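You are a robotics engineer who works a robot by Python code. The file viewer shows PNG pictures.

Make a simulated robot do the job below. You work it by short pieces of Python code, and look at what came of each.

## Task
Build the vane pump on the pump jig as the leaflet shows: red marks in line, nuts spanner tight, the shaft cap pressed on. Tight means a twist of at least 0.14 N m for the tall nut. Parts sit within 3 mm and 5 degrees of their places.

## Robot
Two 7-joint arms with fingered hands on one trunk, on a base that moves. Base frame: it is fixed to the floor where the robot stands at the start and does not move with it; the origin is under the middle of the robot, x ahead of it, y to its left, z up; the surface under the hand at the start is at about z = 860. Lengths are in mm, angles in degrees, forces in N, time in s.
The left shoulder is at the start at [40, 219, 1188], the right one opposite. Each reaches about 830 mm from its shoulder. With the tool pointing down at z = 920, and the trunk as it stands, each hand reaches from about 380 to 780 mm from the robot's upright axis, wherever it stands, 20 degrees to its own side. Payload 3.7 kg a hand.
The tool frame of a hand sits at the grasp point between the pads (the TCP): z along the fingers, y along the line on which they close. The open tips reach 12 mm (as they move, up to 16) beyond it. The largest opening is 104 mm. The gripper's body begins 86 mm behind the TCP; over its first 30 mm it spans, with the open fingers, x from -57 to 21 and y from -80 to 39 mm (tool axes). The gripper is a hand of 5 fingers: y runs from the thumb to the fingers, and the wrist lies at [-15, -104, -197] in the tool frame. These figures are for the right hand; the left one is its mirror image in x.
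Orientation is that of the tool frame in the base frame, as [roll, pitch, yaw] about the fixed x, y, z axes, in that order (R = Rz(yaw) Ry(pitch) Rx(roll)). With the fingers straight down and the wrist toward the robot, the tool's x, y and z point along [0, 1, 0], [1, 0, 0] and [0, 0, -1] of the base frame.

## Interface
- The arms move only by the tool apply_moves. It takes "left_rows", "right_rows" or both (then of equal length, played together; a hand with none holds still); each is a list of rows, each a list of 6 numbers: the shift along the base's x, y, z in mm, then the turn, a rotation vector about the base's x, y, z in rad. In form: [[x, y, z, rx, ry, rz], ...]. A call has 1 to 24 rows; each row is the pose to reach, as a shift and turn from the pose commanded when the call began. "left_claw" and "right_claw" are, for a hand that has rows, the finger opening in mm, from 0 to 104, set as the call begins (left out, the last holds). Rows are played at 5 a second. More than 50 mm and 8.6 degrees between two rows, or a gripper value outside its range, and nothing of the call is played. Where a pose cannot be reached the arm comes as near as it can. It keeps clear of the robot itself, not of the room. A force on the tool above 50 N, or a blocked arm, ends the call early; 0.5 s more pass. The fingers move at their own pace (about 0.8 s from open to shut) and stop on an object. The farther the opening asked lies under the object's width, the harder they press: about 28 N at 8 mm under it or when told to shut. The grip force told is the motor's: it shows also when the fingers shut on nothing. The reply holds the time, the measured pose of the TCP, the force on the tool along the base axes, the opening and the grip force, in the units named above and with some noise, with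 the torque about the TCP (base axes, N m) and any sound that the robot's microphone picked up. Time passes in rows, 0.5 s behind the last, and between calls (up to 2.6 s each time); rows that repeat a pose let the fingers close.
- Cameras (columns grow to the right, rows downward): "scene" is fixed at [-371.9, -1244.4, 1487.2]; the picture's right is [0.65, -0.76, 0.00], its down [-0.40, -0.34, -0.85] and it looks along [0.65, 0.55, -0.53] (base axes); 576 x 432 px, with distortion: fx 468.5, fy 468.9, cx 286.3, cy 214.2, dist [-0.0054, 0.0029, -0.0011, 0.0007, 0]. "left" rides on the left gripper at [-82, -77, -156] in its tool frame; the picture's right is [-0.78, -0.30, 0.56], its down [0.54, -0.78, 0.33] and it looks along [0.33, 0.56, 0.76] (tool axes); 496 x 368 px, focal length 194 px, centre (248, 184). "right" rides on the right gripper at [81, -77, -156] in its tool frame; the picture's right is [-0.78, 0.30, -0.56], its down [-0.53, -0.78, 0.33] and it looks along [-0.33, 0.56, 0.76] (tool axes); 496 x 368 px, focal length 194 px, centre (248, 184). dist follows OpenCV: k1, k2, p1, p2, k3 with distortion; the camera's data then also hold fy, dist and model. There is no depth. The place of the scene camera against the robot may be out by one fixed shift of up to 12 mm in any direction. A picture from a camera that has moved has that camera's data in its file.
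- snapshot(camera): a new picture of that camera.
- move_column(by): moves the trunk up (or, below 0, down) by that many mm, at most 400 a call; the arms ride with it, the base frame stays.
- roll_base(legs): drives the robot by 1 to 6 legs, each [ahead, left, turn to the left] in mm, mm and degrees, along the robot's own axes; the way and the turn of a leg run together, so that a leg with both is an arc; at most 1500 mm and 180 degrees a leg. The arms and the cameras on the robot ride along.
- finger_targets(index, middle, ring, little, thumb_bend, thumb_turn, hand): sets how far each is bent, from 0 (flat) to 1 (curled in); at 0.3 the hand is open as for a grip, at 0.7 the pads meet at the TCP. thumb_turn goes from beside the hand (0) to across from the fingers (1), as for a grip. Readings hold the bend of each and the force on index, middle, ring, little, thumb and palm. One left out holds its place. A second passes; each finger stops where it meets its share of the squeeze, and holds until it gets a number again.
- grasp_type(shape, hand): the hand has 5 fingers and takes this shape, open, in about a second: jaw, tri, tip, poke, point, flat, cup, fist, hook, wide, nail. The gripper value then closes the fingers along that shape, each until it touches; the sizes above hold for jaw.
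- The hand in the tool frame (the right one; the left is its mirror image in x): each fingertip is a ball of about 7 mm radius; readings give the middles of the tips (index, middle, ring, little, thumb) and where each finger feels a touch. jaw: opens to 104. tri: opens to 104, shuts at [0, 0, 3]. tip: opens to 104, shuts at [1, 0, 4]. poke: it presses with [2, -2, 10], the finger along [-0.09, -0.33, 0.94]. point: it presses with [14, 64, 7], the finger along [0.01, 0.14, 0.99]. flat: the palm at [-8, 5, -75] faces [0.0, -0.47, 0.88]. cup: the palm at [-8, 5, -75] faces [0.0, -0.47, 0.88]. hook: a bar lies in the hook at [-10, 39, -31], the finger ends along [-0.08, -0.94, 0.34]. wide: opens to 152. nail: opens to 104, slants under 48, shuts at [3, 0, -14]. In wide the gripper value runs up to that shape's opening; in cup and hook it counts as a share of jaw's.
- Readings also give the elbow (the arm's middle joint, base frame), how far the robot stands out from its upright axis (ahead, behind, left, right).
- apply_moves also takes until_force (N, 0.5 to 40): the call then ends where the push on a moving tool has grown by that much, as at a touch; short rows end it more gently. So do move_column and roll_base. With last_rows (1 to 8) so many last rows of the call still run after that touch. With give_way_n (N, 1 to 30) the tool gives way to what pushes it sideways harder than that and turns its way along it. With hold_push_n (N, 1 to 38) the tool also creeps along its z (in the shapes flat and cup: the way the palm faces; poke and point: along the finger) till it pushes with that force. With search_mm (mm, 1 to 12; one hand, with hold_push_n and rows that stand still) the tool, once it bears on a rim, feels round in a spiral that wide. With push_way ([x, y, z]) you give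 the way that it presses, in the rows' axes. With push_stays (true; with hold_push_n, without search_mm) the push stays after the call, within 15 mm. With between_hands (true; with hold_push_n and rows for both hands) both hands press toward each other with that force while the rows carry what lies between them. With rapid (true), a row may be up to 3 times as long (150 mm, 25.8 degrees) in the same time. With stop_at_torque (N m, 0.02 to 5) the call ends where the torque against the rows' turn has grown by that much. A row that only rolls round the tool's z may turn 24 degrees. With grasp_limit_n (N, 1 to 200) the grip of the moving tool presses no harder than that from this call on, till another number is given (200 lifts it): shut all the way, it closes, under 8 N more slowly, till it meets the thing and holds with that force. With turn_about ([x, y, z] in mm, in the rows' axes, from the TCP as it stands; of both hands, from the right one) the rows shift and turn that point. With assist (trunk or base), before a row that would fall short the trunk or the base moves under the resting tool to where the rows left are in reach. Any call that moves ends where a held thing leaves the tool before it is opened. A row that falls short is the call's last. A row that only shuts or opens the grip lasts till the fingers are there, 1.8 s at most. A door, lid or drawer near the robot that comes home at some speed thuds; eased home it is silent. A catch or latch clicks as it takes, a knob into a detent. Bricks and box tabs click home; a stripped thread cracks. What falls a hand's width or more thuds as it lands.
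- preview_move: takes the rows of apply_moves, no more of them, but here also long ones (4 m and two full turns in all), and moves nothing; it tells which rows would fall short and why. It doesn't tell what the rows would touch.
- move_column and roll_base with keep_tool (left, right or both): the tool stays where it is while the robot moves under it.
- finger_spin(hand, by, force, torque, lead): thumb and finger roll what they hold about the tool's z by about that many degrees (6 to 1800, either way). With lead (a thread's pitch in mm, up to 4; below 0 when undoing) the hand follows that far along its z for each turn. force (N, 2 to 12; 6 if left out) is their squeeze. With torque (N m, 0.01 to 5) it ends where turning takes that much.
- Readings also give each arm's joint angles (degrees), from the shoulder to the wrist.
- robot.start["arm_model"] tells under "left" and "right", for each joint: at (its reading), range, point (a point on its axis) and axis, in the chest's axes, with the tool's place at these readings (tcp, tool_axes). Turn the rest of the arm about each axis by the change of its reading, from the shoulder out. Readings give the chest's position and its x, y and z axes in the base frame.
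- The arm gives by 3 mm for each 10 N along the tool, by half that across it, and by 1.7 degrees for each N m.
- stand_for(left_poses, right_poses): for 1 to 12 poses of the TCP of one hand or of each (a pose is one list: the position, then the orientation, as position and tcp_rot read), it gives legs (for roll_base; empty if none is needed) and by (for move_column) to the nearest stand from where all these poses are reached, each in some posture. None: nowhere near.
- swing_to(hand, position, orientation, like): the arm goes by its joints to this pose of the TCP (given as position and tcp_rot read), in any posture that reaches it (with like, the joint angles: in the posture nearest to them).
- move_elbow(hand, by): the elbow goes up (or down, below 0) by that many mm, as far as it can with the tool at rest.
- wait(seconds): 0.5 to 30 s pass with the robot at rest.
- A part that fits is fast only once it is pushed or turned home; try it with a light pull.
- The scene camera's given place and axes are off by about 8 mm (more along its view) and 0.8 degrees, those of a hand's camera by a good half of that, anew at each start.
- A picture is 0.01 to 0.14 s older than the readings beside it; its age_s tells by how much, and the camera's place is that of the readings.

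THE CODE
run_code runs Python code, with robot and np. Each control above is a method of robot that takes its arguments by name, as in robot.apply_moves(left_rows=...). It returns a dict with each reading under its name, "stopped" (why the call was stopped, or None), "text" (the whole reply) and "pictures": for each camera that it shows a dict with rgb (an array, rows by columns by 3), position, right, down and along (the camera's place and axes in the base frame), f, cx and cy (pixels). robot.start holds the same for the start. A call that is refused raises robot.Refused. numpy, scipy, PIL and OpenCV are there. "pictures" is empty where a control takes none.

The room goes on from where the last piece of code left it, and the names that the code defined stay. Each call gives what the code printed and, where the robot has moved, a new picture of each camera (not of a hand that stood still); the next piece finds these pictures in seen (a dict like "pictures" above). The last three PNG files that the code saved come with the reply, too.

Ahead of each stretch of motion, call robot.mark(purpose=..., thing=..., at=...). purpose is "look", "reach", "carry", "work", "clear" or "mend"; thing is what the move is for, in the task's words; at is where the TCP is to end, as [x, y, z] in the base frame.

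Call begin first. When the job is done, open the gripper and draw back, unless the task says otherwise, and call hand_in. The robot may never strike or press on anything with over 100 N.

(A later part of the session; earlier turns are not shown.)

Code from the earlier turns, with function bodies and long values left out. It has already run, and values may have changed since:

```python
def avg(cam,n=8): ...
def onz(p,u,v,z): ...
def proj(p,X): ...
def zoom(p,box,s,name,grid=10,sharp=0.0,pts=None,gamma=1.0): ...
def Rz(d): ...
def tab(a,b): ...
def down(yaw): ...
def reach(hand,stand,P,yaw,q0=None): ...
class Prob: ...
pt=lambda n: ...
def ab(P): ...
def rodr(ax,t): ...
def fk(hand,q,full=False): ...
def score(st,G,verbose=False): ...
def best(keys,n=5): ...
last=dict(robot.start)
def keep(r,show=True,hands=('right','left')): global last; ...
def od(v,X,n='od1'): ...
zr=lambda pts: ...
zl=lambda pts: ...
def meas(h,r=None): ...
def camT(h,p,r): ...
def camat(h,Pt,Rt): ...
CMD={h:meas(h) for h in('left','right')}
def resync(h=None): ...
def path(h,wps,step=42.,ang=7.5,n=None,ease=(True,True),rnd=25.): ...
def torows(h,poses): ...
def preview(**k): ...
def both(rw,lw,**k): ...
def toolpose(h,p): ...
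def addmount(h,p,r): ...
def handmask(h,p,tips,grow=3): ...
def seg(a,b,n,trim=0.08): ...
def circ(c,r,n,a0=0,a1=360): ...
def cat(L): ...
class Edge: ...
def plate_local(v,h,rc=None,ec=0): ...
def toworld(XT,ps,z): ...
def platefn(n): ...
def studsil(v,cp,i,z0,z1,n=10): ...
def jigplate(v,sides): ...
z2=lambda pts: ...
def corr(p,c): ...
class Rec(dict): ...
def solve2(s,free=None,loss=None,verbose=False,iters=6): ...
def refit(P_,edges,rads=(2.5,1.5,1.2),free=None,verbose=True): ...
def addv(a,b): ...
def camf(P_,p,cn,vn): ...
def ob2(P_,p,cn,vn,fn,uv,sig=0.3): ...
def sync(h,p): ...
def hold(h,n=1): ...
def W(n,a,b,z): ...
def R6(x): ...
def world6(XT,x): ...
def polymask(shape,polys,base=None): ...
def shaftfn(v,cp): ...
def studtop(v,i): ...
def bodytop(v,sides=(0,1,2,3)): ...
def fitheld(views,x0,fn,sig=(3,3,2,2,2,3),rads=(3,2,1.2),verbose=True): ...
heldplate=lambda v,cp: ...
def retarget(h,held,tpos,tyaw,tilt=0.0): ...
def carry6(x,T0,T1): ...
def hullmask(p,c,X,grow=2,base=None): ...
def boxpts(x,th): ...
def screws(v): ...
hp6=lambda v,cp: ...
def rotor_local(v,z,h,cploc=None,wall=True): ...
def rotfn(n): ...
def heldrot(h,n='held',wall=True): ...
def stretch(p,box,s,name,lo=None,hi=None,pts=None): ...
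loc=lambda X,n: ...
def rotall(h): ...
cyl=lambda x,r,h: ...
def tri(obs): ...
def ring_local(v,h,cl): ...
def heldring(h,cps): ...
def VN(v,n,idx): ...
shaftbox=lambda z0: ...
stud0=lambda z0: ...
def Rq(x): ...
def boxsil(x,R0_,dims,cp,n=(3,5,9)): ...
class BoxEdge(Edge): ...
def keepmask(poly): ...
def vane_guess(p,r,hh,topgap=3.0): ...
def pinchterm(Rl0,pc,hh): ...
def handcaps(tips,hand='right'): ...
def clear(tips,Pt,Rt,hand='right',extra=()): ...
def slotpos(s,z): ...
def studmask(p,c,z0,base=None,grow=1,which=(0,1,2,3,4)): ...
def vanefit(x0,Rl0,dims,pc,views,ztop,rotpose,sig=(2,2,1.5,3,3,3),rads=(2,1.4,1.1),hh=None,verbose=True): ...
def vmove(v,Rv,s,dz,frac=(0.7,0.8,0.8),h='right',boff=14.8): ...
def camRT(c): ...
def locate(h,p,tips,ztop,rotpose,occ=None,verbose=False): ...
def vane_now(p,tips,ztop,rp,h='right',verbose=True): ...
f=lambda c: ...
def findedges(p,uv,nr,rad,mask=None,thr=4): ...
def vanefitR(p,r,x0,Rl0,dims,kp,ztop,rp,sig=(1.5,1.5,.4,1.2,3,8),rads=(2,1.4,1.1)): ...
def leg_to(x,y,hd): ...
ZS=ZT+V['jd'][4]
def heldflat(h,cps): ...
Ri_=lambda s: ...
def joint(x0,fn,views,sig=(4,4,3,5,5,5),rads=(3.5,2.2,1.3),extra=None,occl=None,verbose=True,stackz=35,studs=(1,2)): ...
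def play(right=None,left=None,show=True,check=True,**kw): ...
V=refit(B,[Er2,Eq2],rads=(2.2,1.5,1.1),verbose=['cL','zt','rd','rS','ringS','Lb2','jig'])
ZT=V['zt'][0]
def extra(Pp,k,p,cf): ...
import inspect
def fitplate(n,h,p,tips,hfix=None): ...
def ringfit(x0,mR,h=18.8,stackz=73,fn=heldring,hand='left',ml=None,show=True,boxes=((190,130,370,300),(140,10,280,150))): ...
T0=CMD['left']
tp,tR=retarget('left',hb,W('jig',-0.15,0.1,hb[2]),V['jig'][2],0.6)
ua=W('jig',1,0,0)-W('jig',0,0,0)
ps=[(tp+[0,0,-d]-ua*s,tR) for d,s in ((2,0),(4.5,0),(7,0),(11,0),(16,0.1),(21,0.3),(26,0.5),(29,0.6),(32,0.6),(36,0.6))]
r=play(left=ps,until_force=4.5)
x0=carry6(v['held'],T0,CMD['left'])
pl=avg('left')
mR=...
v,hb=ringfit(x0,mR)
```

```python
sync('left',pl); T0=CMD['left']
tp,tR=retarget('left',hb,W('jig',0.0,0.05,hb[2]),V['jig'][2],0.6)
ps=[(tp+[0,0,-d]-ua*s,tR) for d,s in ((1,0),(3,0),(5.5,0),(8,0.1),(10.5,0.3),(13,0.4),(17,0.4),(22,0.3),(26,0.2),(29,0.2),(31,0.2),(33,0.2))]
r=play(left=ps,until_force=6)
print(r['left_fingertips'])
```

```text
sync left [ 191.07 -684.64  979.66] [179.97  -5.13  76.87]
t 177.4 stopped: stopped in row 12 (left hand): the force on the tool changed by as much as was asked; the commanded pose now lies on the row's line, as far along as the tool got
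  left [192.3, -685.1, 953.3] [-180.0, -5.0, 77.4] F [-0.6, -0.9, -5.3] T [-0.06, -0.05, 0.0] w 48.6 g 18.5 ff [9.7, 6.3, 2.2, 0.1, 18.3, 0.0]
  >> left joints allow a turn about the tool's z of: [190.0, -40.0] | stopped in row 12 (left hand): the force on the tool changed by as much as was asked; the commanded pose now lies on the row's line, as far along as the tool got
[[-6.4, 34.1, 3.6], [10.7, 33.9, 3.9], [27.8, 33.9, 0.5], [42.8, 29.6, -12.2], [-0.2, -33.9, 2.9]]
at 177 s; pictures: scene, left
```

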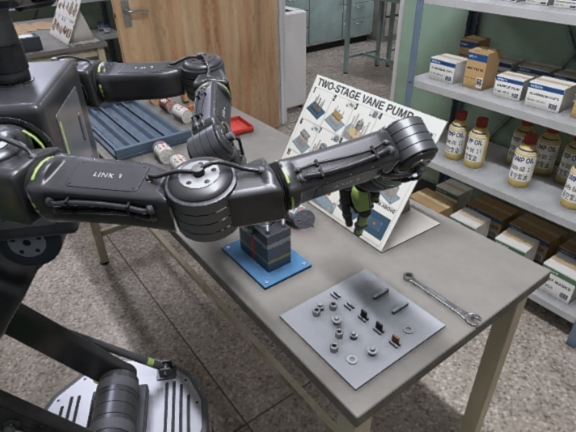

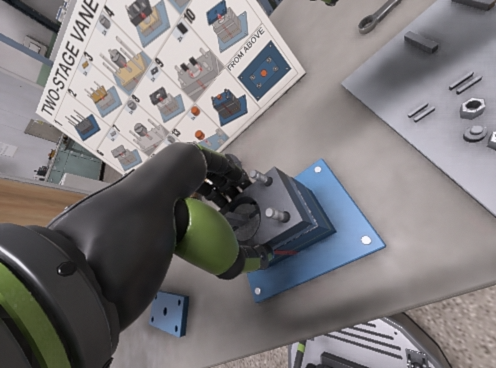

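```python
import time
t0=time.time()
def rng(h,st,P,yaws):
    ok=[]
    for y in yaws:
        q,e,mg=reach(h,st,P,y); ok.append(int(mg) if e<1 else -1)
    return ok
yaws=list(range(-42,240,20))
print(yaws)
for (a,b,hd) in [(-356,277,-38.7),(-400,150,-30),(-420,100,-20),(-420,0,-12),(-460,100,-12),(-460,0,-12),(-400,-110,0),(-450,200,-25),(-480,100,-25)]:
    xy=tab(a,b); st=(xy[0],xy[1],hd)
    print((a,b,hd),np.round(xy))
    print('  jig',rng('right',st,W('jig',0,0,975),yaws))
    G=[('right',np.array([164.6,-975.5,880.]),78),('right',np.array([201,-1016,866.]),78),('right',np.array([81,-943,875.]),78),('right',np.array([315,-1021,868.]),80),('right',np.array([238.7,-393.3,872.]),55),('left',np.array([238.7,-393.3,872.]),55),('left',W('jig',0,0,990),78),('left',np.array([305,-525,1005.]),2)]
    print('  ',[rng(h,st,P_,[y])[0] for h,P_,y in G],round(time.time()-t0))
```

```text
[-42, -22, -2, 18, 38, 58, 78, 98, 118, 138, 158, 178, 198, 218, 238]
(-356, 277, -38.7) [ -97. -335.]
Traceback (most recent call last):
  File "code127", line 13, in <module>
    print('  jig',rng('right',st,W('jig',0,0,975),yaws))
                  ~~~^^^^^^^^^^^^^^^^^^^^^^^^^^^^^^^^^^
  File "code127", line 6, in rng
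    q,e,mg=reach(h,st,P,y); ok.append(int(mg) if e<1 else -1)
           ~~~~~^^^^^^^^^^
  File "code6", line 41, in reach
    p,R=tochest(stand,P,down(yaw))
        ~~~~~~~^^^^^^^^^^^^^^^^^^^
  File "code6", line 36, in tochest
    x,y,h,z=stand; R=Rz(h)
    ^^^^^^^
ValueError: not enough values to unpack (expected 4, got 3)
at 177 s; pictures: none, as the robot has not moved
```

```python
t0=time.time()
print(yaws)
for (a,b,hd) in [(-356,277,-38.7),(-400,150,-30),(-420,100,-20),(-420,0,-12),(-460,100,-12),(-460,0,-12),(-400,-110,0),(-450,200,-25),(-480,100,-25)]:
    xy=tab(a,b); st=(xy[0],xy[1],hd,1180)
    print((a,b,hd),np.round(xy))
    print('  jig',rng('right',st,W('jig',0,0,975),yaws))
    G=[('right',np.array([164.6,-975.5,880.]),78),('right',np.array([201,-1016,866.]),78),('right',np.array([81,-943,875.]),78),('right',np.array([315,-1021,868.]),80),('right',np.array([238.7,-393.3,872.]),55),('left',np.array([238.7,-393.3,872.]),55),('left',W('jig',0,0,990),78),('left',np.array([305,-525,1005.]),2)]
    print('  ',[rng(h,st,P_,[y])[0] for h,P_,y in G],round(time.time()-t0))
```

```text
[-42, -22, -2, 18, 38, 58, 78, 98, 118, 138, 158, 178, 198, 218, 238]
(-356, 277, -38.7) [ -97. -335.]
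  jig [5, 15, 15, 17, 21, 18, 19, 24, 31, 40, 38, 26, 16, 18, -1]
   [68, 44, 53, -1, 8, -1, 16, 23] 1
(-400, 150, -30) [-166. -450.]
  jig [2, 8, 17, 17, 19, 23, 21, 22, 28, 35, 44, 35, 23, 14, -1]
   [49, 65, 30, 37, -1, -1, 20, 30] 2
(-420, 100, -20) [-196. -495.]
  jig [2, 4, 13, 17, 18, 22, 20, 20, 24, 31, 39, 40, 28, 18, 20]
   [38, 53, 20, 57, -1, 8, 23, 42] 2
(-420, 0, -12) [-217. -593.]
  jig [-1, 2, 9, 18, 18, 20, 24, 22, 23, 28, 36, 45, 35, 23, 14]
   [23, 36, 6, 63, -1, 19, 24, 40] 3
(-460, 100, -12) [-235. -486.]
  jig [2, 5, 15, 14, 16, 21, 22, 22, 26, 33, 42, 40, 27, 17, 8]
   [41, 56, 22, 52, -1, 22, 24, 42] 4
(-460, 0, -12) [-256. -584.]
  jig [2, 5, 13, 15, 17, 21, 27, 30, 32, 37, 46, 43, 31, 19, 9]
   [32, 45, 13, 64, -1, 27, 27, 37] 4
(-400, -110, 0) [-220. -704.]
  jig [-1, -1, 3, 12, 17, 18, 22, 25, 24, 26, 32, 40, 43, 31, 20]
   [7, 18, -1, 42, -1, 36, 18, 31] 5
(-450, 200, -25) [-205. -391.]
  jig [5, 13, 14, 15, 20, 28, 27, 30, 36, 44, 42, 29, 18, 9, -1]
   [64, 56, 43, -1, 5, 12, 20, 48] 6
(-480, 100, -25) [-255. -482.]
  jig [2, 7, 12, 16, 20, 26, 35, 38, 43, 50, 45, 32, 20, 8, -1]
   [57, 66, 35, -1, -1, 16, 24, 44] 6
at 177 s; pictures: none, as the robot has not moved
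```

```python
Pt,Rt=CMD['left']
robot.mark(purpose='carry',thing='short ring',at=[float(Pt[0]),float(Pt[1]),950.])
r=play(left=[(Pt+[0,0,-2.2],Rt),(Pt+[0,0,-3.0],Rt)])
robot.mark(purpose='clear',thing='short ring',at=[float(Pt[0]),float(Pt[1]),1015.])
Pt,Rt=CMD['left']; R1=down(77)
ps=[(Pt,Rt),(Pt+[0,0,6],Rt),(Pt+[0,0,28],Rt),(Pt+[0,0,55],R1),(Pt+[0,0,66],R1)]
r=play(left=ps,left_claw=68)
pl=avg('left'); pr=avg('right')
zoom(pl,(220,160,380,310),6,'a.png',gamma=0.7); zoom(pr,(140,30,280,170),7,'b.png',gamma=0.7)
```

```text
t 178.2 stopped: None
  left [192.0, -685.1, 952.8] [179.9, -5.0, 77.4] F [1.7, -0.9, 2.3] T [-0.04, -0.04, 0.0] w 48.6 g 18.4 ff [10.3, 6.8, 2.6, 0.0, 17.9, 0.1]
  >> left joints allow a turn about the tool's z of: [190.0, -40.0]
t 181.1 stopped: None
  left [190.8, -684.4, 1014.7] [-179.8, -0.6, 77.0] F [0.7, 0.7, 0.4] T [0.04, 0.02, -0.02] w 68.8 g 0.0 ff [0.0, 0.0, 0.1, 0.0, 0.1, 0.0]
  >> left joints allow a turn about the tool's z of: [200.0, -50.0]
at 181 s; pictures: scene, left, a.png, b.png
```

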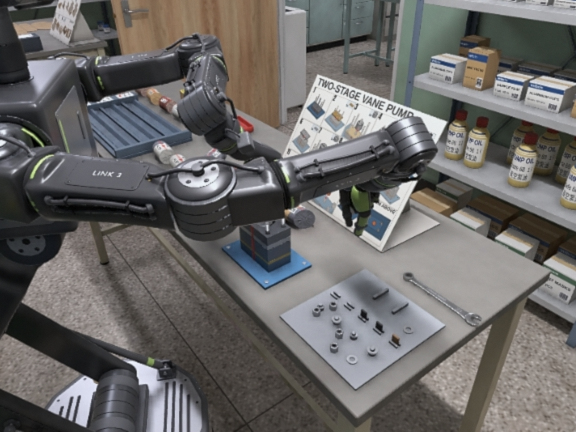

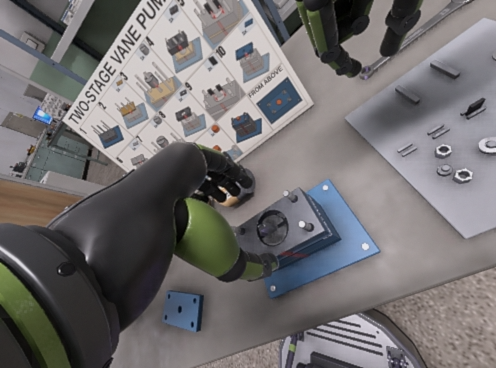

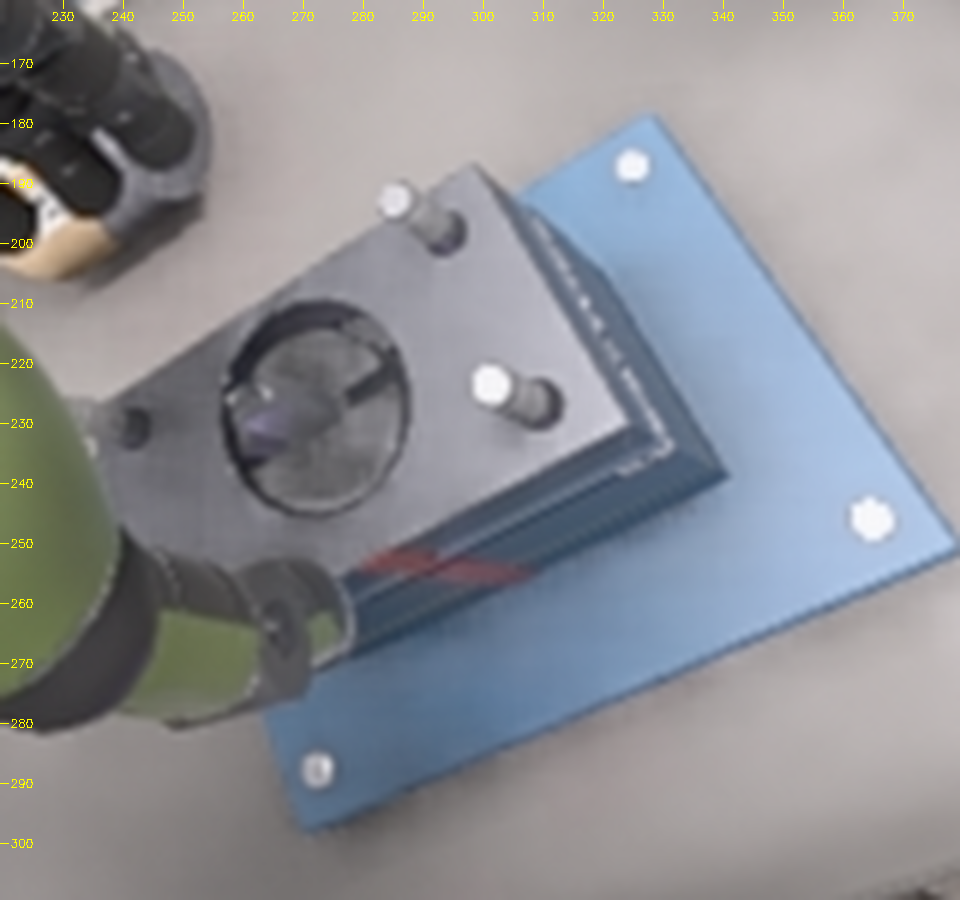

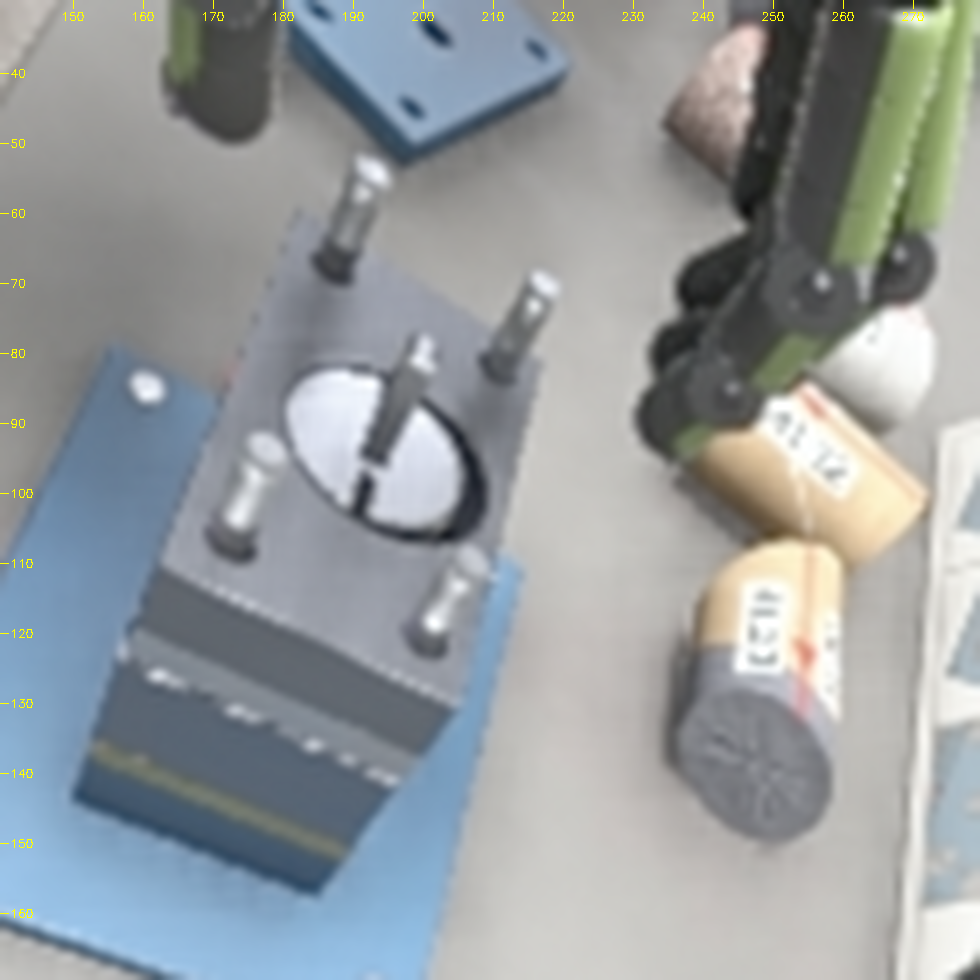

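```python
x0=np.r_[W('jig',0,0,953.5),0,0,V['jig'][2]]
def extra(Pp,k,p,cf):
    if 'rp' not in Pp.v: Pp.add('rp',x0.copy(),(1,1,3,.3,.3,4))
Pp=Prob(); Pp.v=dict(V); Pp.add('held',x0,(2,2,3,2,2,2)); Pp.add('rp',x0.copy(),(1,1,3,.3,.3,4)); es=[]
for k,(h,p,tips) in enumerate([('left',pl,last['left_fingertips']),('right',pr,last['right_fingertips'])]):
    cn='cR' if h=='right' else 'cL'; cf=camf(Pp,p,cn,'vw%d'%k); c=corr(p,V[cn]); hm=handmask(h,p,tips,3)
    sm=studmask(p,c,953.5,hm)
    es.append(Edge(p,cf,heldring(18.8,x0),sm))
    es.append(Edge(p,cf,lambda v,cp:world6(rotor_local(v,0,0),v['rp']),sm))
    stack=hullmask(p,c,np.array([W('jig',a*29,b*53,z) for a in(-1,1) for b in(-1,1) for z in(ZT+5,955)]),2,hm)
    es.append(Edge(p,cf,lambda v,cp:screws(v),stack)); es.append(Edge(p,cf,lambda v,cp:cat([studtop(v,i) for i in range(4)]),hm))
v=refit(Pp,es,rads=(2.5,1.6,1.1),free=['held','rp','vw0','vw1'])
print(loc(v['held'][:3],'jig'),loc(v['rp'][:3],'jig'))
rot2=v['rp'].copy(); ring2=v['held'].copy()
for k,(p,cn,box,nm) in enumerate([(pl,'cL',(240,180,330,270),'a.png'),(pr,'cR',(155,45,235,135),'b.png')]):
    c=corr(p,V[cn]+v['vw%d'%k]); X=np.r_[heldring(18.8,x0)(v,c['position'])[0],world6(rotor_local(v,0,0),v['rp'])[0]]
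    zoom(p,box,10,nm,gamma=0.7,pts=proj(c,X))
```

```text
held [ 193.09 -677.9   953.39   -0.16   -0.62  -11.66] +- [0.13 0.16 0.27 0.25 0.39 0.17]
rp [ 193.04 -677.44  953.78    0.06    0.07  -10.43] +- [0.19 0.28 0.38 0.28 0.28 0.62]
vw0 [ 0.12  0.04 -0.09  0.01 -0.65  0.44  0.   -0.    0.  ] +- [0.05 0.05 0.06 0.24 0.24 0.29 0.   0.   0.  ]
vw1 [-0.05 -0.12 -0.07 -0.78  0.35 -0.09  0.    0.   -0.  ] +- [0.05 0.05 0.06 0.28 0.28 0.29 0.   0.   0.  ]
wrms 0.506 383
[ 0.44 -0.06 93.23] [ 0.3   0.39 93.61]
at 181 s; pictures: a.png, b.png
```

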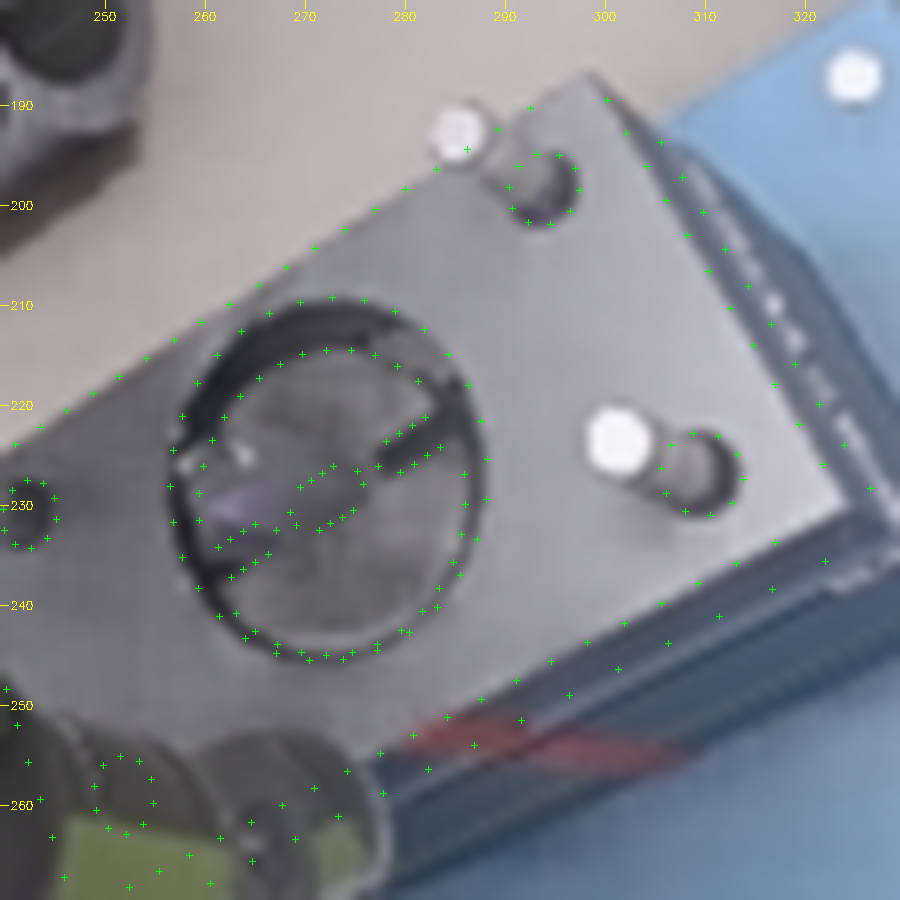

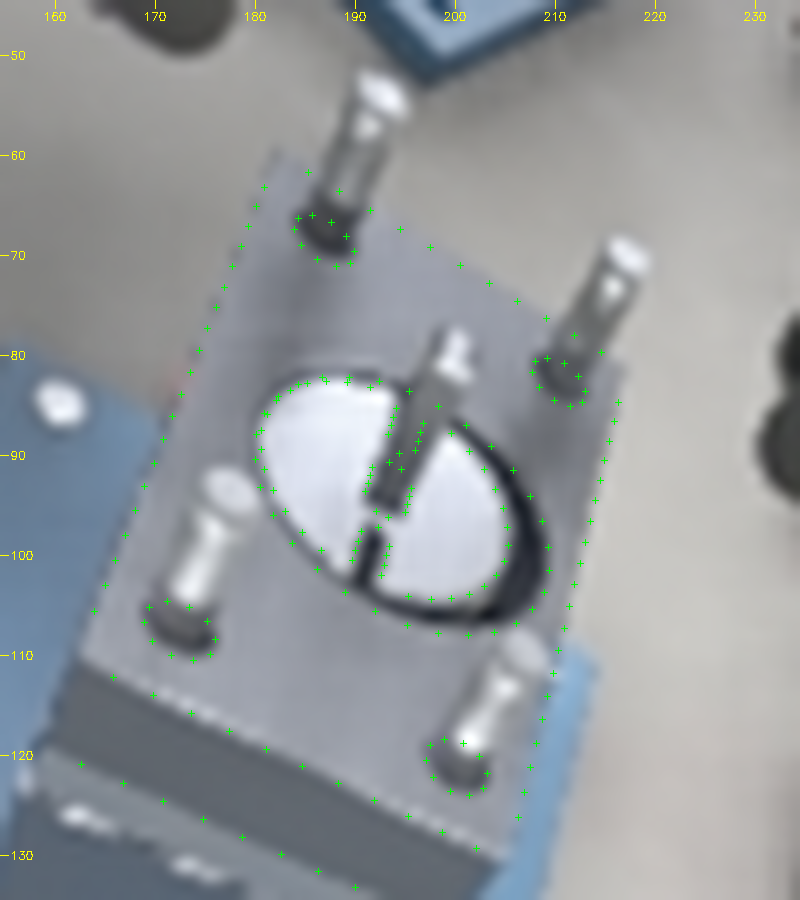

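```python
for (a,b,hd) in [(-440,50,-12),(-440,50,-8),(-450,30,-12)]:
    xy=tab(a,b); st=(xy[0],xy[1],hd,1180)
    print((a,b,hd),np.round(xy))
    print('  jig',rng('right',st,W('jig',0,0,975),yaws))
    G=[('right',np.array([164.6,-975.5,880.]),78),('right',np.array([201,-1016,866.]),78),('right',np.array([81,-943,875.]),78),('right',np.array([315,-1021,868.]),80),('right',np.array([315,-1021,868.]),100),('left',np.array([238.7,-393.3,872.]),55),('left',np.array([238.7,-393.3,1000.]),55),('left',np.array([215,-540,1010.]),66),('left',W('jig',0,0,990),78),('left',np.array([305,-525,1005.]),2)]
    print('  ',[rng(h,st,P_,[y])[0] for h,P_,y in G])
xy=tab(-445,45); leg=leg_to(xy[0],xy[1],-12); print(xy,leg)
x0_,y0_,h0_=last['robot x, y, heading']
for s in np.linspace(0,1,6):
    th=np.radians(leg[2])*s; d=np.array(leg[:2])*s
    if s>0: d=np.array([[np.sin(th),-(1-np.cos(th))],[1-np.cos(th),np.sin(th)]])/th@d
    o=np.array([x0_,y0_])+Rz(h0_)[:2,:2]@d
    print(np.round(o),[np.round(loc(np.r_[o+Rz(np.degrees(th))[:2,:2]@(CMD[h][0][:2]-[x0_,y0_]),CMD[h][0][2]],'jig')[:2]) for h in('left','right')])
```

```text
(-440, 50, -12) [-226. -540.]
  jig [-1, 2, 11, 16, 17, 20, 22, 21, 24, 30, 38, 43, 31, 20, 11]
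   [31, 45, 13, 67, 58, 20, 15, 17, 26, 41]
(-440, 50, -8) [-226. -540.]
  jig [-1, 2, 8, 16, 16, 18, 18, 18, 20, 26, 34, 43, 33, 22, 13]
   [29, 42, 11, 66, 63, 23, 19, 20, 27, 40]
(-450, 30, -12) [-240. -557.]
  jig [2, 3, 13, 16, 17, 20, 26, 25, 27, 33, 41, 43, 31, 20, 10]
   [32, 45, 13, 65, 57, 23, 19, 17, 26, 40]
[-231.98 -543.36] [-31.4, -250.0, 26.7]
[ -98. -333.] [array([ 1., -7.]), array([  78., -175.])]
[-132. -370.] [array([ -0., -16.]), array([  93., -176.])]
[-163. -409.] [array([ -0., -25.]), array([ 107., -175.])]
[-190. -452.] [array([  0., -33.]), array([ 121., -173.])]
[-213. -497.] [array([  1., -42.]), array([ 135., -170.])]
[-232. -543.] [array([  3., -50.]), array([ 148., -166.])]
at 181 s; pictures: none, as the robot has not moved
```

```python
robot.mark(purpose='reach',thing='short vane',at=[172.5,-938.8,884.])
r=keep(robot.roll_base(legs=[leg]))
print(r['robot x, y, heading'],r['chest position'])
pl=avg('left'); pr=avg('right'); sync('left',pl); sync('right',pr)
```

```text
t 183.6 stopped: None
  right [297.4, -883.5, 1006.4] [-179.9, 0.0, 179.7] F [0.5, 0.2, 0.3] T [0.01, 0.02, 0.0] w 14.3 g 0.0 ff [0.0, 0.0, 0.1, 0.0, 0.0, 0.0]
  left [180.1, -738.1, 1014.0] [-179.7, -0.6, 103.1] F [-0.7, 0.3, 0.3] T [-0.02, -0.01, 0.01] w 68.8 g 0.0 ff [0.0, 0.0, 0.0, 0.0, 0.1, 0.0]
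[-232.9, -553.6, -12.9] [-229.8, -550.2, 1169.7]
sync left [ 177.78 -737.21 1012.91] [-179.8    -0.55  103.18]
sync right [ 297.89 -883.8  1005.35] [-179.87    0.03  179.54]
at 184 s; pictures: scene, right, left
```

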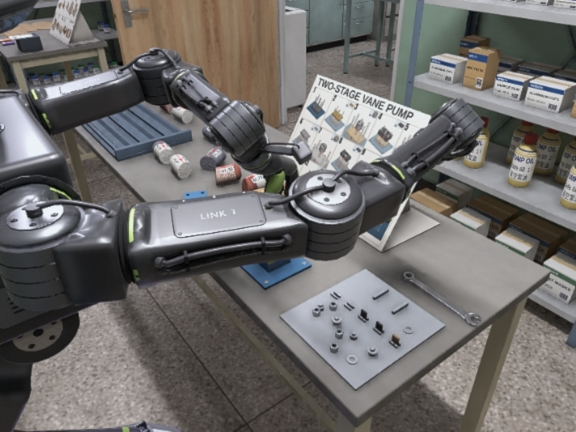

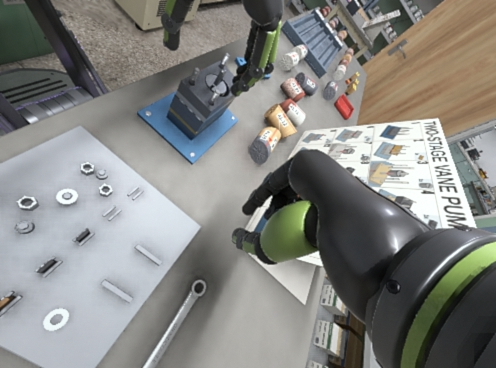

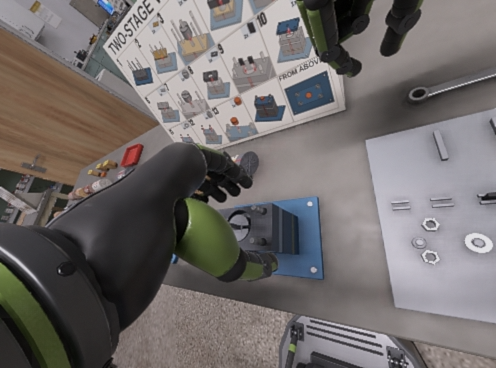

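```python
Rm=avg('right',16); Lm=avg('left',16); RmT=last['right_fingertips']; LmT=last['left_fingertips']
zoom(Rm,(0,140,170,345),6,'a.png',gamma=1.2,sharp=0.6)
zoom(Lm,(376,180,496,290),8,'b.png',gamma=1.2,sharp=0.6)
zoom(Lm,(200,0,360,150),7,'c.png',gamma=1.0,sharp=0.6)
```

```text
at 184 s; pictures: a.png, b.png, c.png
```

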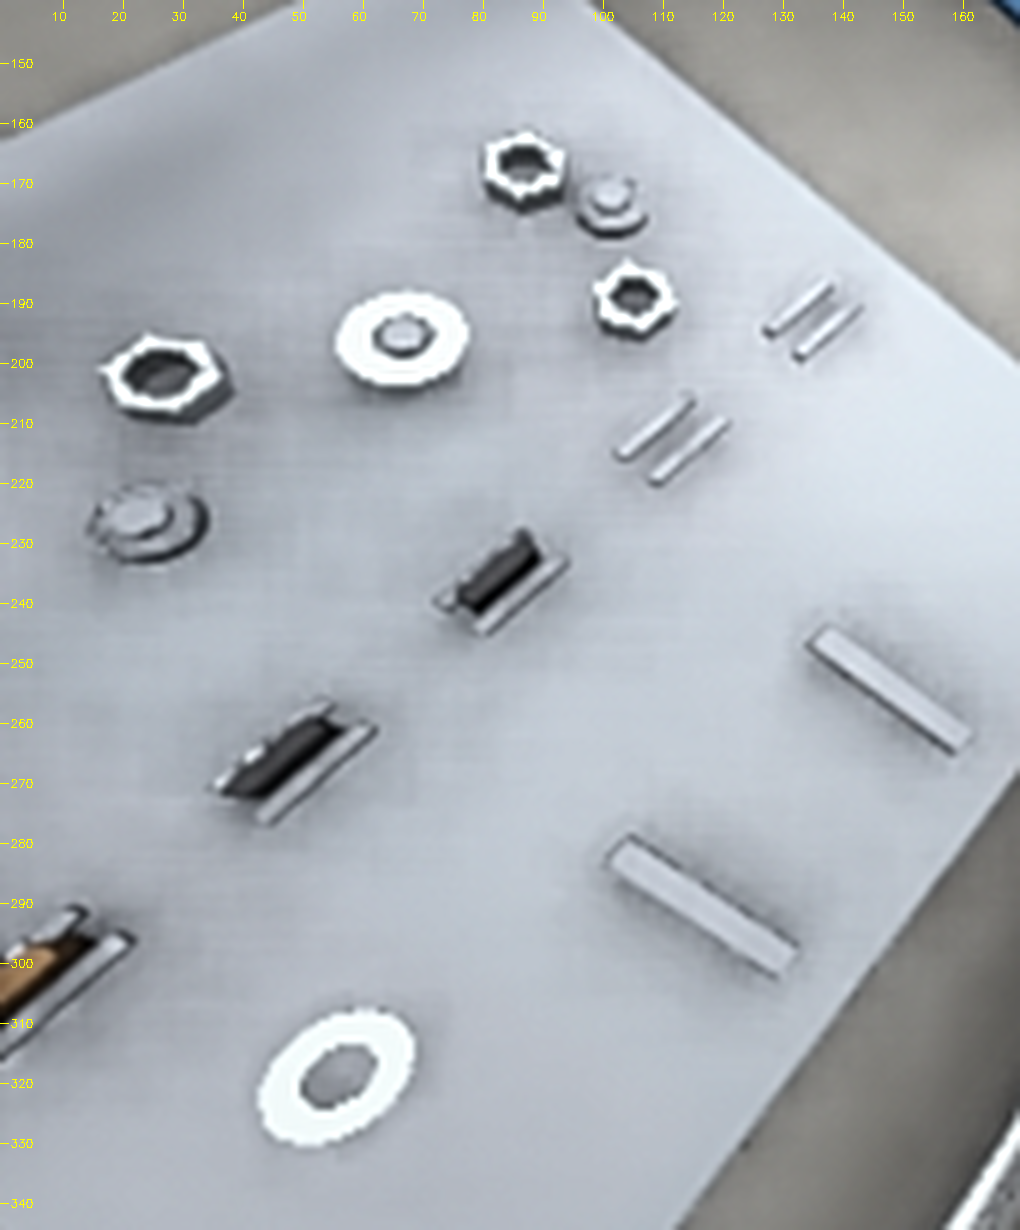

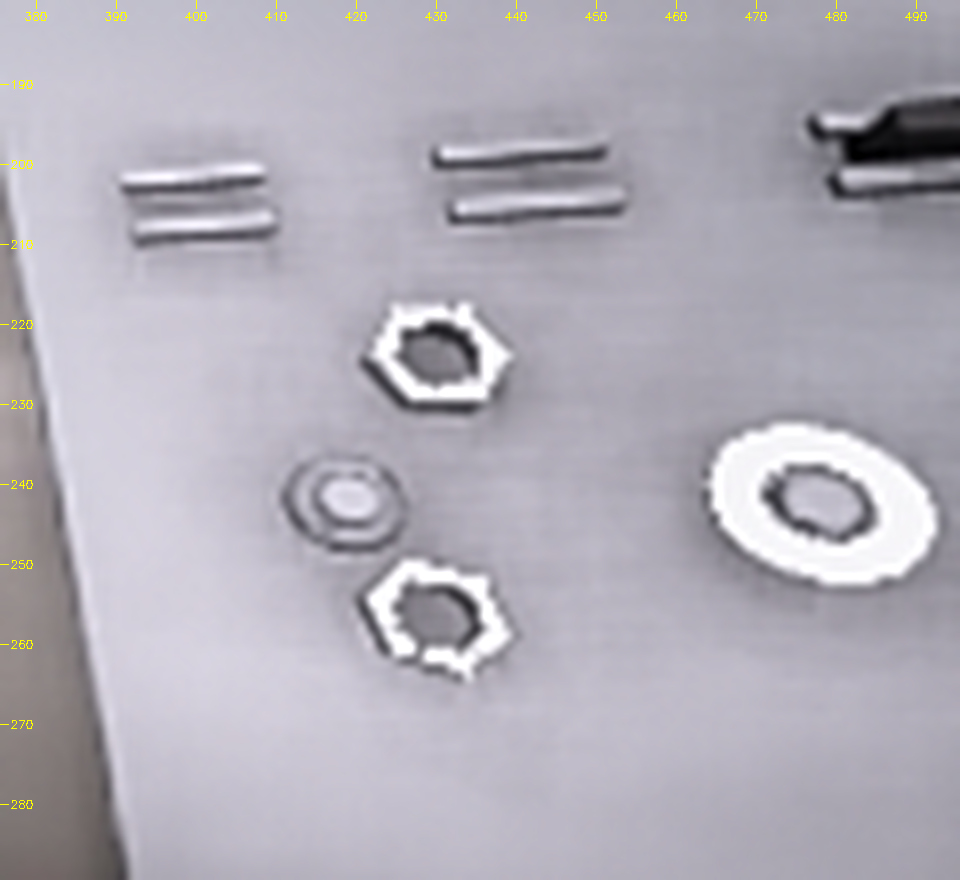

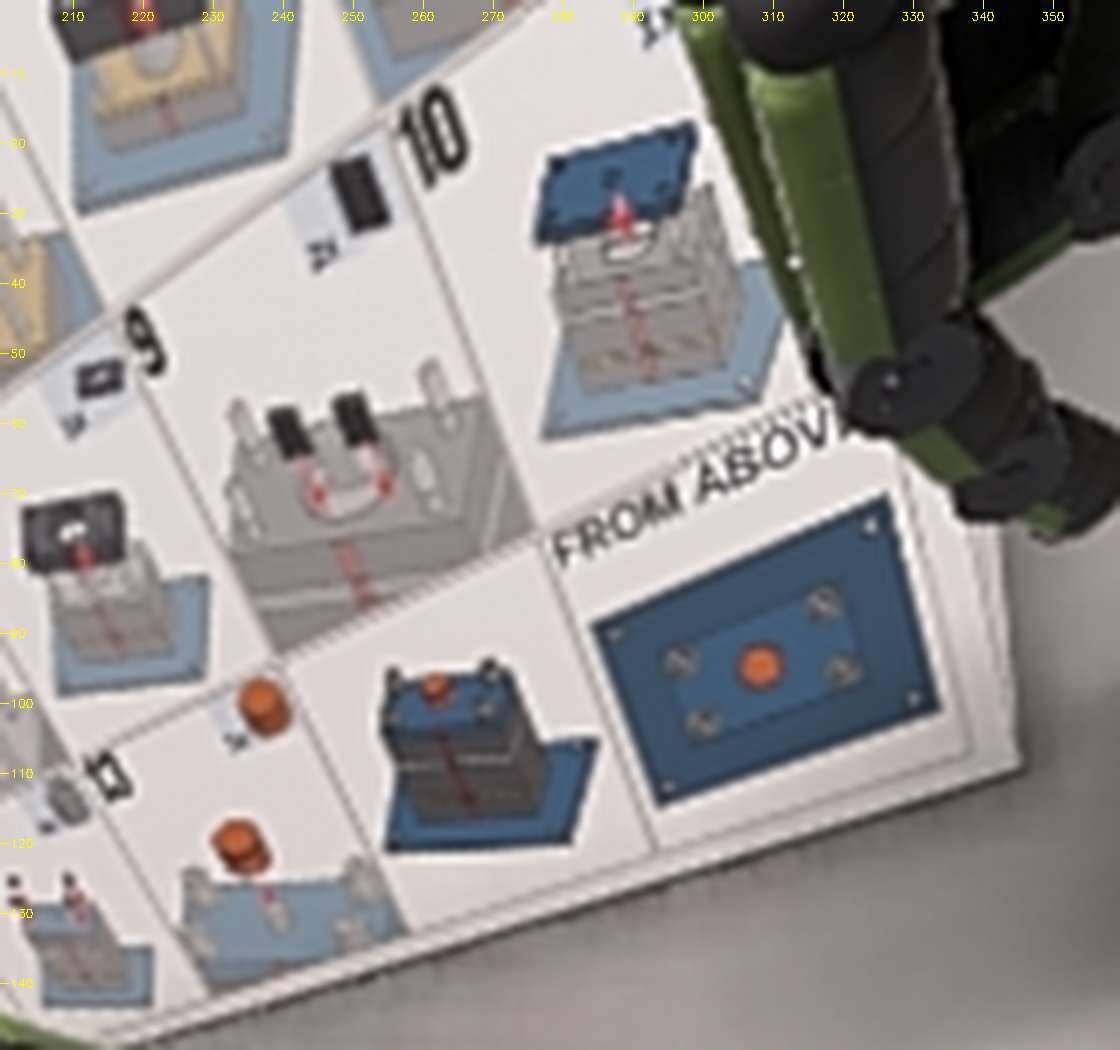

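```python
y3=V['v3'][2]+90
P3=np.r_[V['v3'][:2],912]-down(y3)[:,0]*0.7
rw=[(np.r_[P3[:2],950],y3),(P3,y3)]
lw=[(np.array([305,-525,1005.]),2)]
pr_,pl_=both(rw,lw,step=42,ang=8)
print(len(pr_))
robot.mark(purpose='reach',thing='short vane',at=[float(P3[0]),float(P3[1]),884.])
r=play(right=pr_,left=pl_,right_claw=14)
pr=avg('right',12); pl=avg('left',8); print(r['right_fingertips'])
zoom(pr,(170,170,290,290),8,'a.png',gamma=1.0,sharp=0.4); zoom(pl,(200,40,400,220),5,'b.png',gamma=0.8)
```

```text
15
t 187.6 stopped: None
  right [172.6, -935.3, 913.2] [-180.0, -0.3, 79.9] F [0.2, 0.2, 0.2] T [0.01, 0.0, -0.02] w 13.3 g 0.2 ff [0.0, 0.1, 0.0, 0.1, 0.0, 0.0]
  left [306.9, -524.4, 1005.5] [179.9, 0.2, 2.0] F [0.8, -0.7, 0.3] T [-0.03, -0.02, 0.02] w 68.8 g 0.1 ff [0.1, 0.0, 0.0, 0.0, 0.0, 0.1]
  >> left joints allow a turn about the tool's z of: [120.0, -220.0] | right joints allow a turn about the tool's z of: [130.0, -200.0]
[[1.3, 15.5, 4.1], [-9.3, -3.9, -47.4], [-24.6, -6.6, -54.5], [-36.9, -7.7, -61.7], [0.1, -15.0, 2.8]]
at 188 s; pictures: scene, right, left, a.png, b.png
```

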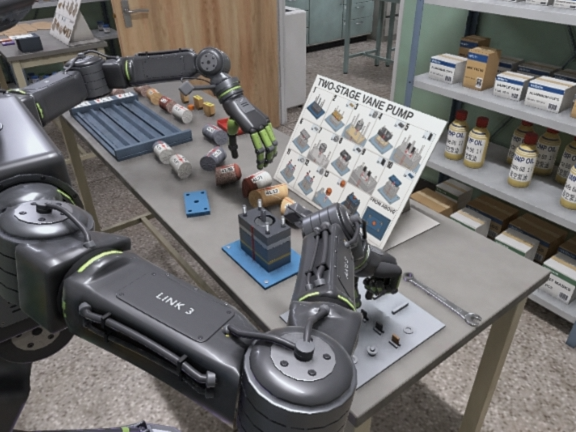

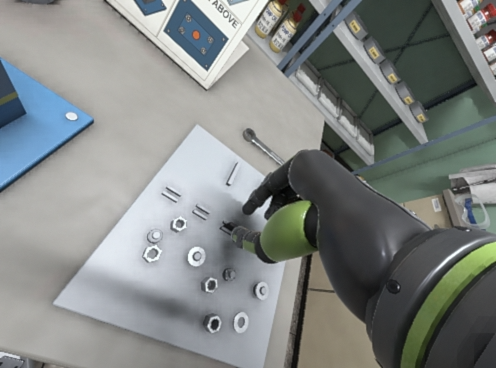

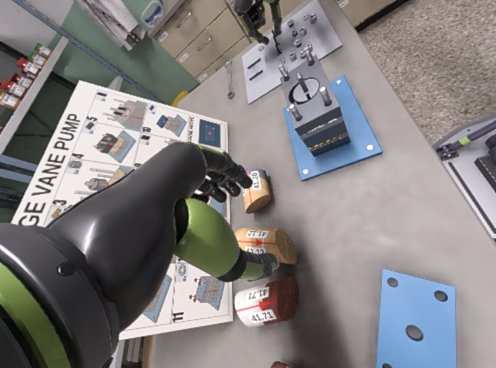

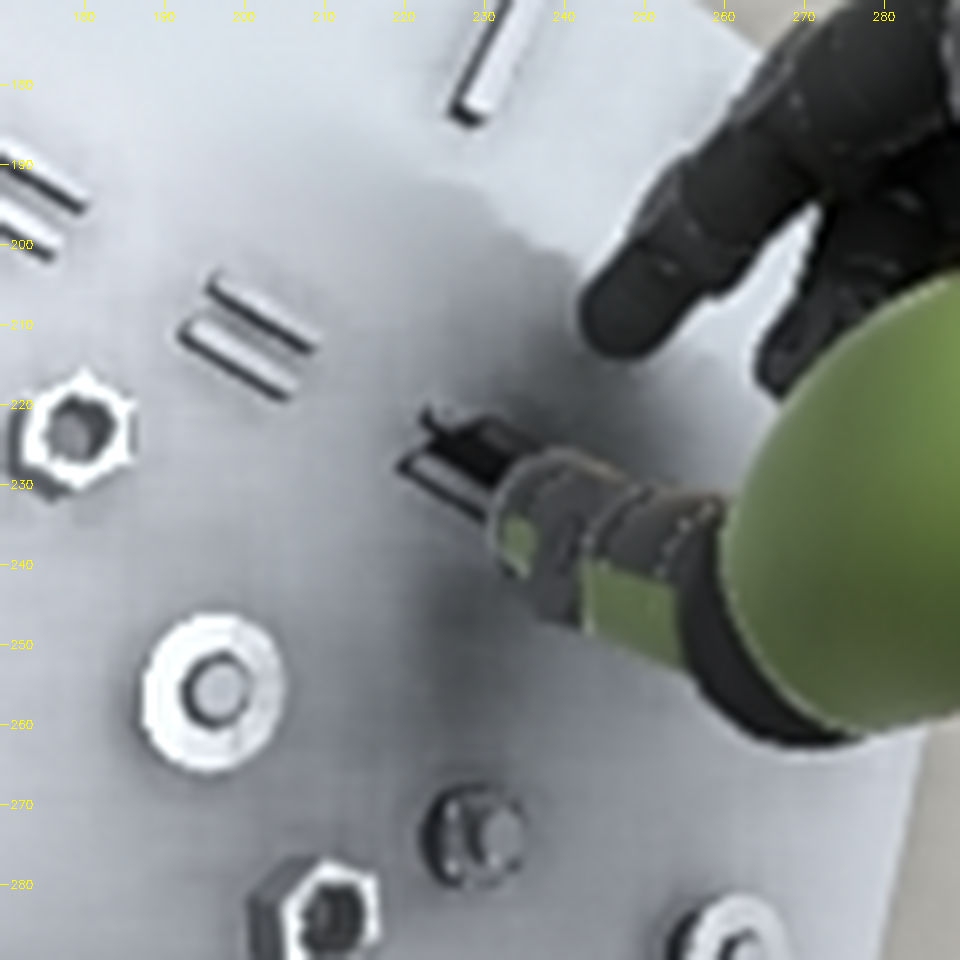

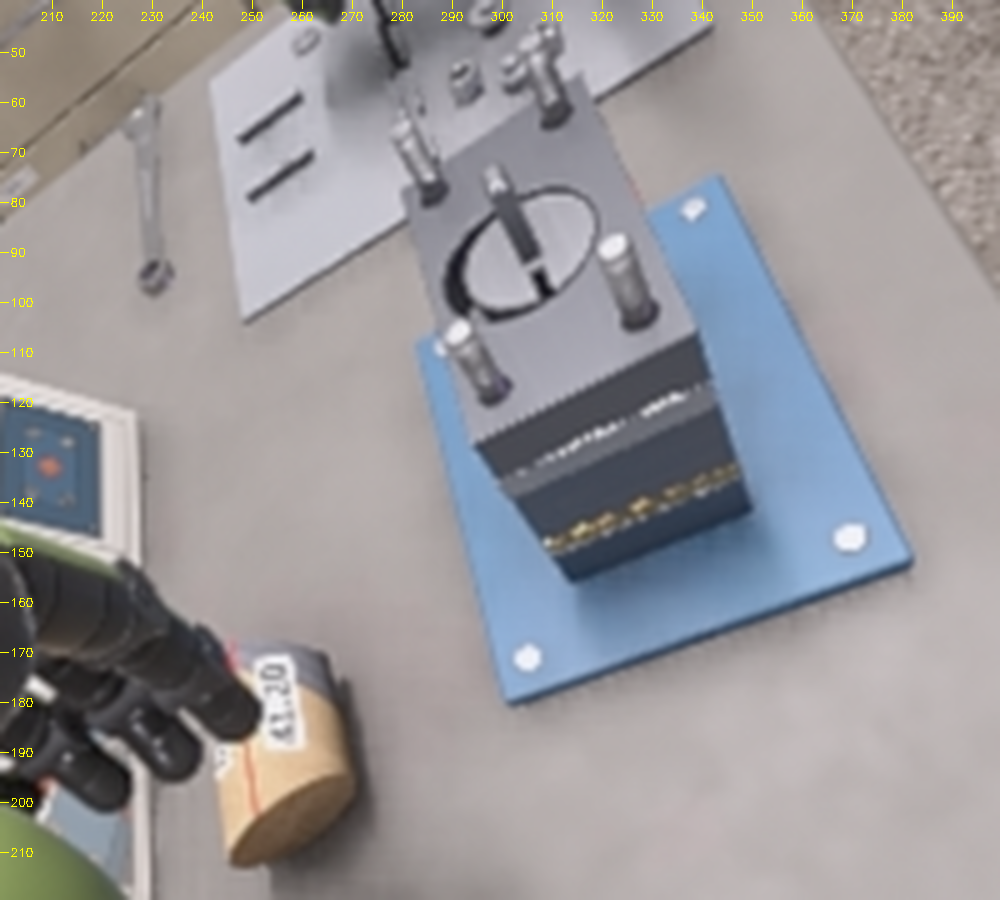

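```python
Rn=pr; RnT=r['right_fingertips']; Ln=pl
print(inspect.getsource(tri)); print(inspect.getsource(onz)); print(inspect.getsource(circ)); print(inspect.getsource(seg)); 
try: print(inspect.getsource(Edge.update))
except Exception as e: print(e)
c=corr(Rn,V['cR'])
zoom(Rn,(130,205,290,345),7,'a.png',gamma=1.2,sharp=0.4,pts=proj(c,VN(V,'v3',[0,1,2,3])))
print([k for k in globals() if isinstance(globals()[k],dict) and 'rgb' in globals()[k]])
```

```text
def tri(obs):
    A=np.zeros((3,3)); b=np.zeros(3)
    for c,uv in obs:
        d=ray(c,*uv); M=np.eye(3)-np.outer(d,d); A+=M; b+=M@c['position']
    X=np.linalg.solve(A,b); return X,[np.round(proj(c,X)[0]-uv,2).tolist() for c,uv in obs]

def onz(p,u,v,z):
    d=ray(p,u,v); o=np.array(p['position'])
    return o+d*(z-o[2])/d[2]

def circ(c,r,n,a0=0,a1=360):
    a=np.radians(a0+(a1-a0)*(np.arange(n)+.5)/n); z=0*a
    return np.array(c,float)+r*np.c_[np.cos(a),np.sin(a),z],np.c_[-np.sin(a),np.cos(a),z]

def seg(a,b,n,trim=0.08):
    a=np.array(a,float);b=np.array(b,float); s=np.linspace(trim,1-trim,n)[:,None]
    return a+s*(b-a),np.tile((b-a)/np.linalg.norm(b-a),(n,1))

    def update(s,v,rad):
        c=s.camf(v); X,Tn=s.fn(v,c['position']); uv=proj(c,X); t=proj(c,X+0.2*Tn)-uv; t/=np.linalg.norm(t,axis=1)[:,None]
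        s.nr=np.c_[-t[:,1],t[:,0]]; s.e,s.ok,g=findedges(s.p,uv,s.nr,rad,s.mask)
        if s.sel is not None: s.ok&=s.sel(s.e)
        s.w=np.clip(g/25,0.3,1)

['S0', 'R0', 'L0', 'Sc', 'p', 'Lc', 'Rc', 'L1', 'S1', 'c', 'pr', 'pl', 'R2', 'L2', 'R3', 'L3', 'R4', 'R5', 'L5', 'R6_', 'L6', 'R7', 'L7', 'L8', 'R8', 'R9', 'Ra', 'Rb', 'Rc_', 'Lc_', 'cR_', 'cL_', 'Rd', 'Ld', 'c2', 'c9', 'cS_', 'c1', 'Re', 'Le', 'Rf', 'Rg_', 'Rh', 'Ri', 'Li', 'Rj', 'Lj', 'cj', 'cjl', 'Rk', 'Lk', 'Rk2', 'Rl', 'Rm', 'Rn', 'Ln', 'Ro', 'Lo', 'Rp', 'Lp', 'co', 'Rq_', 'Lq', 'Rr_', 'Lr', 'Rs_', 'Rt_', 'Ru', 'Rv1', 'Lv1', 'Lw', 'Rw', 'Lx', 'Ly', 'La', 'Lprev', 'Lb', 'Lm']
at 188 s; pictures: a.png
```

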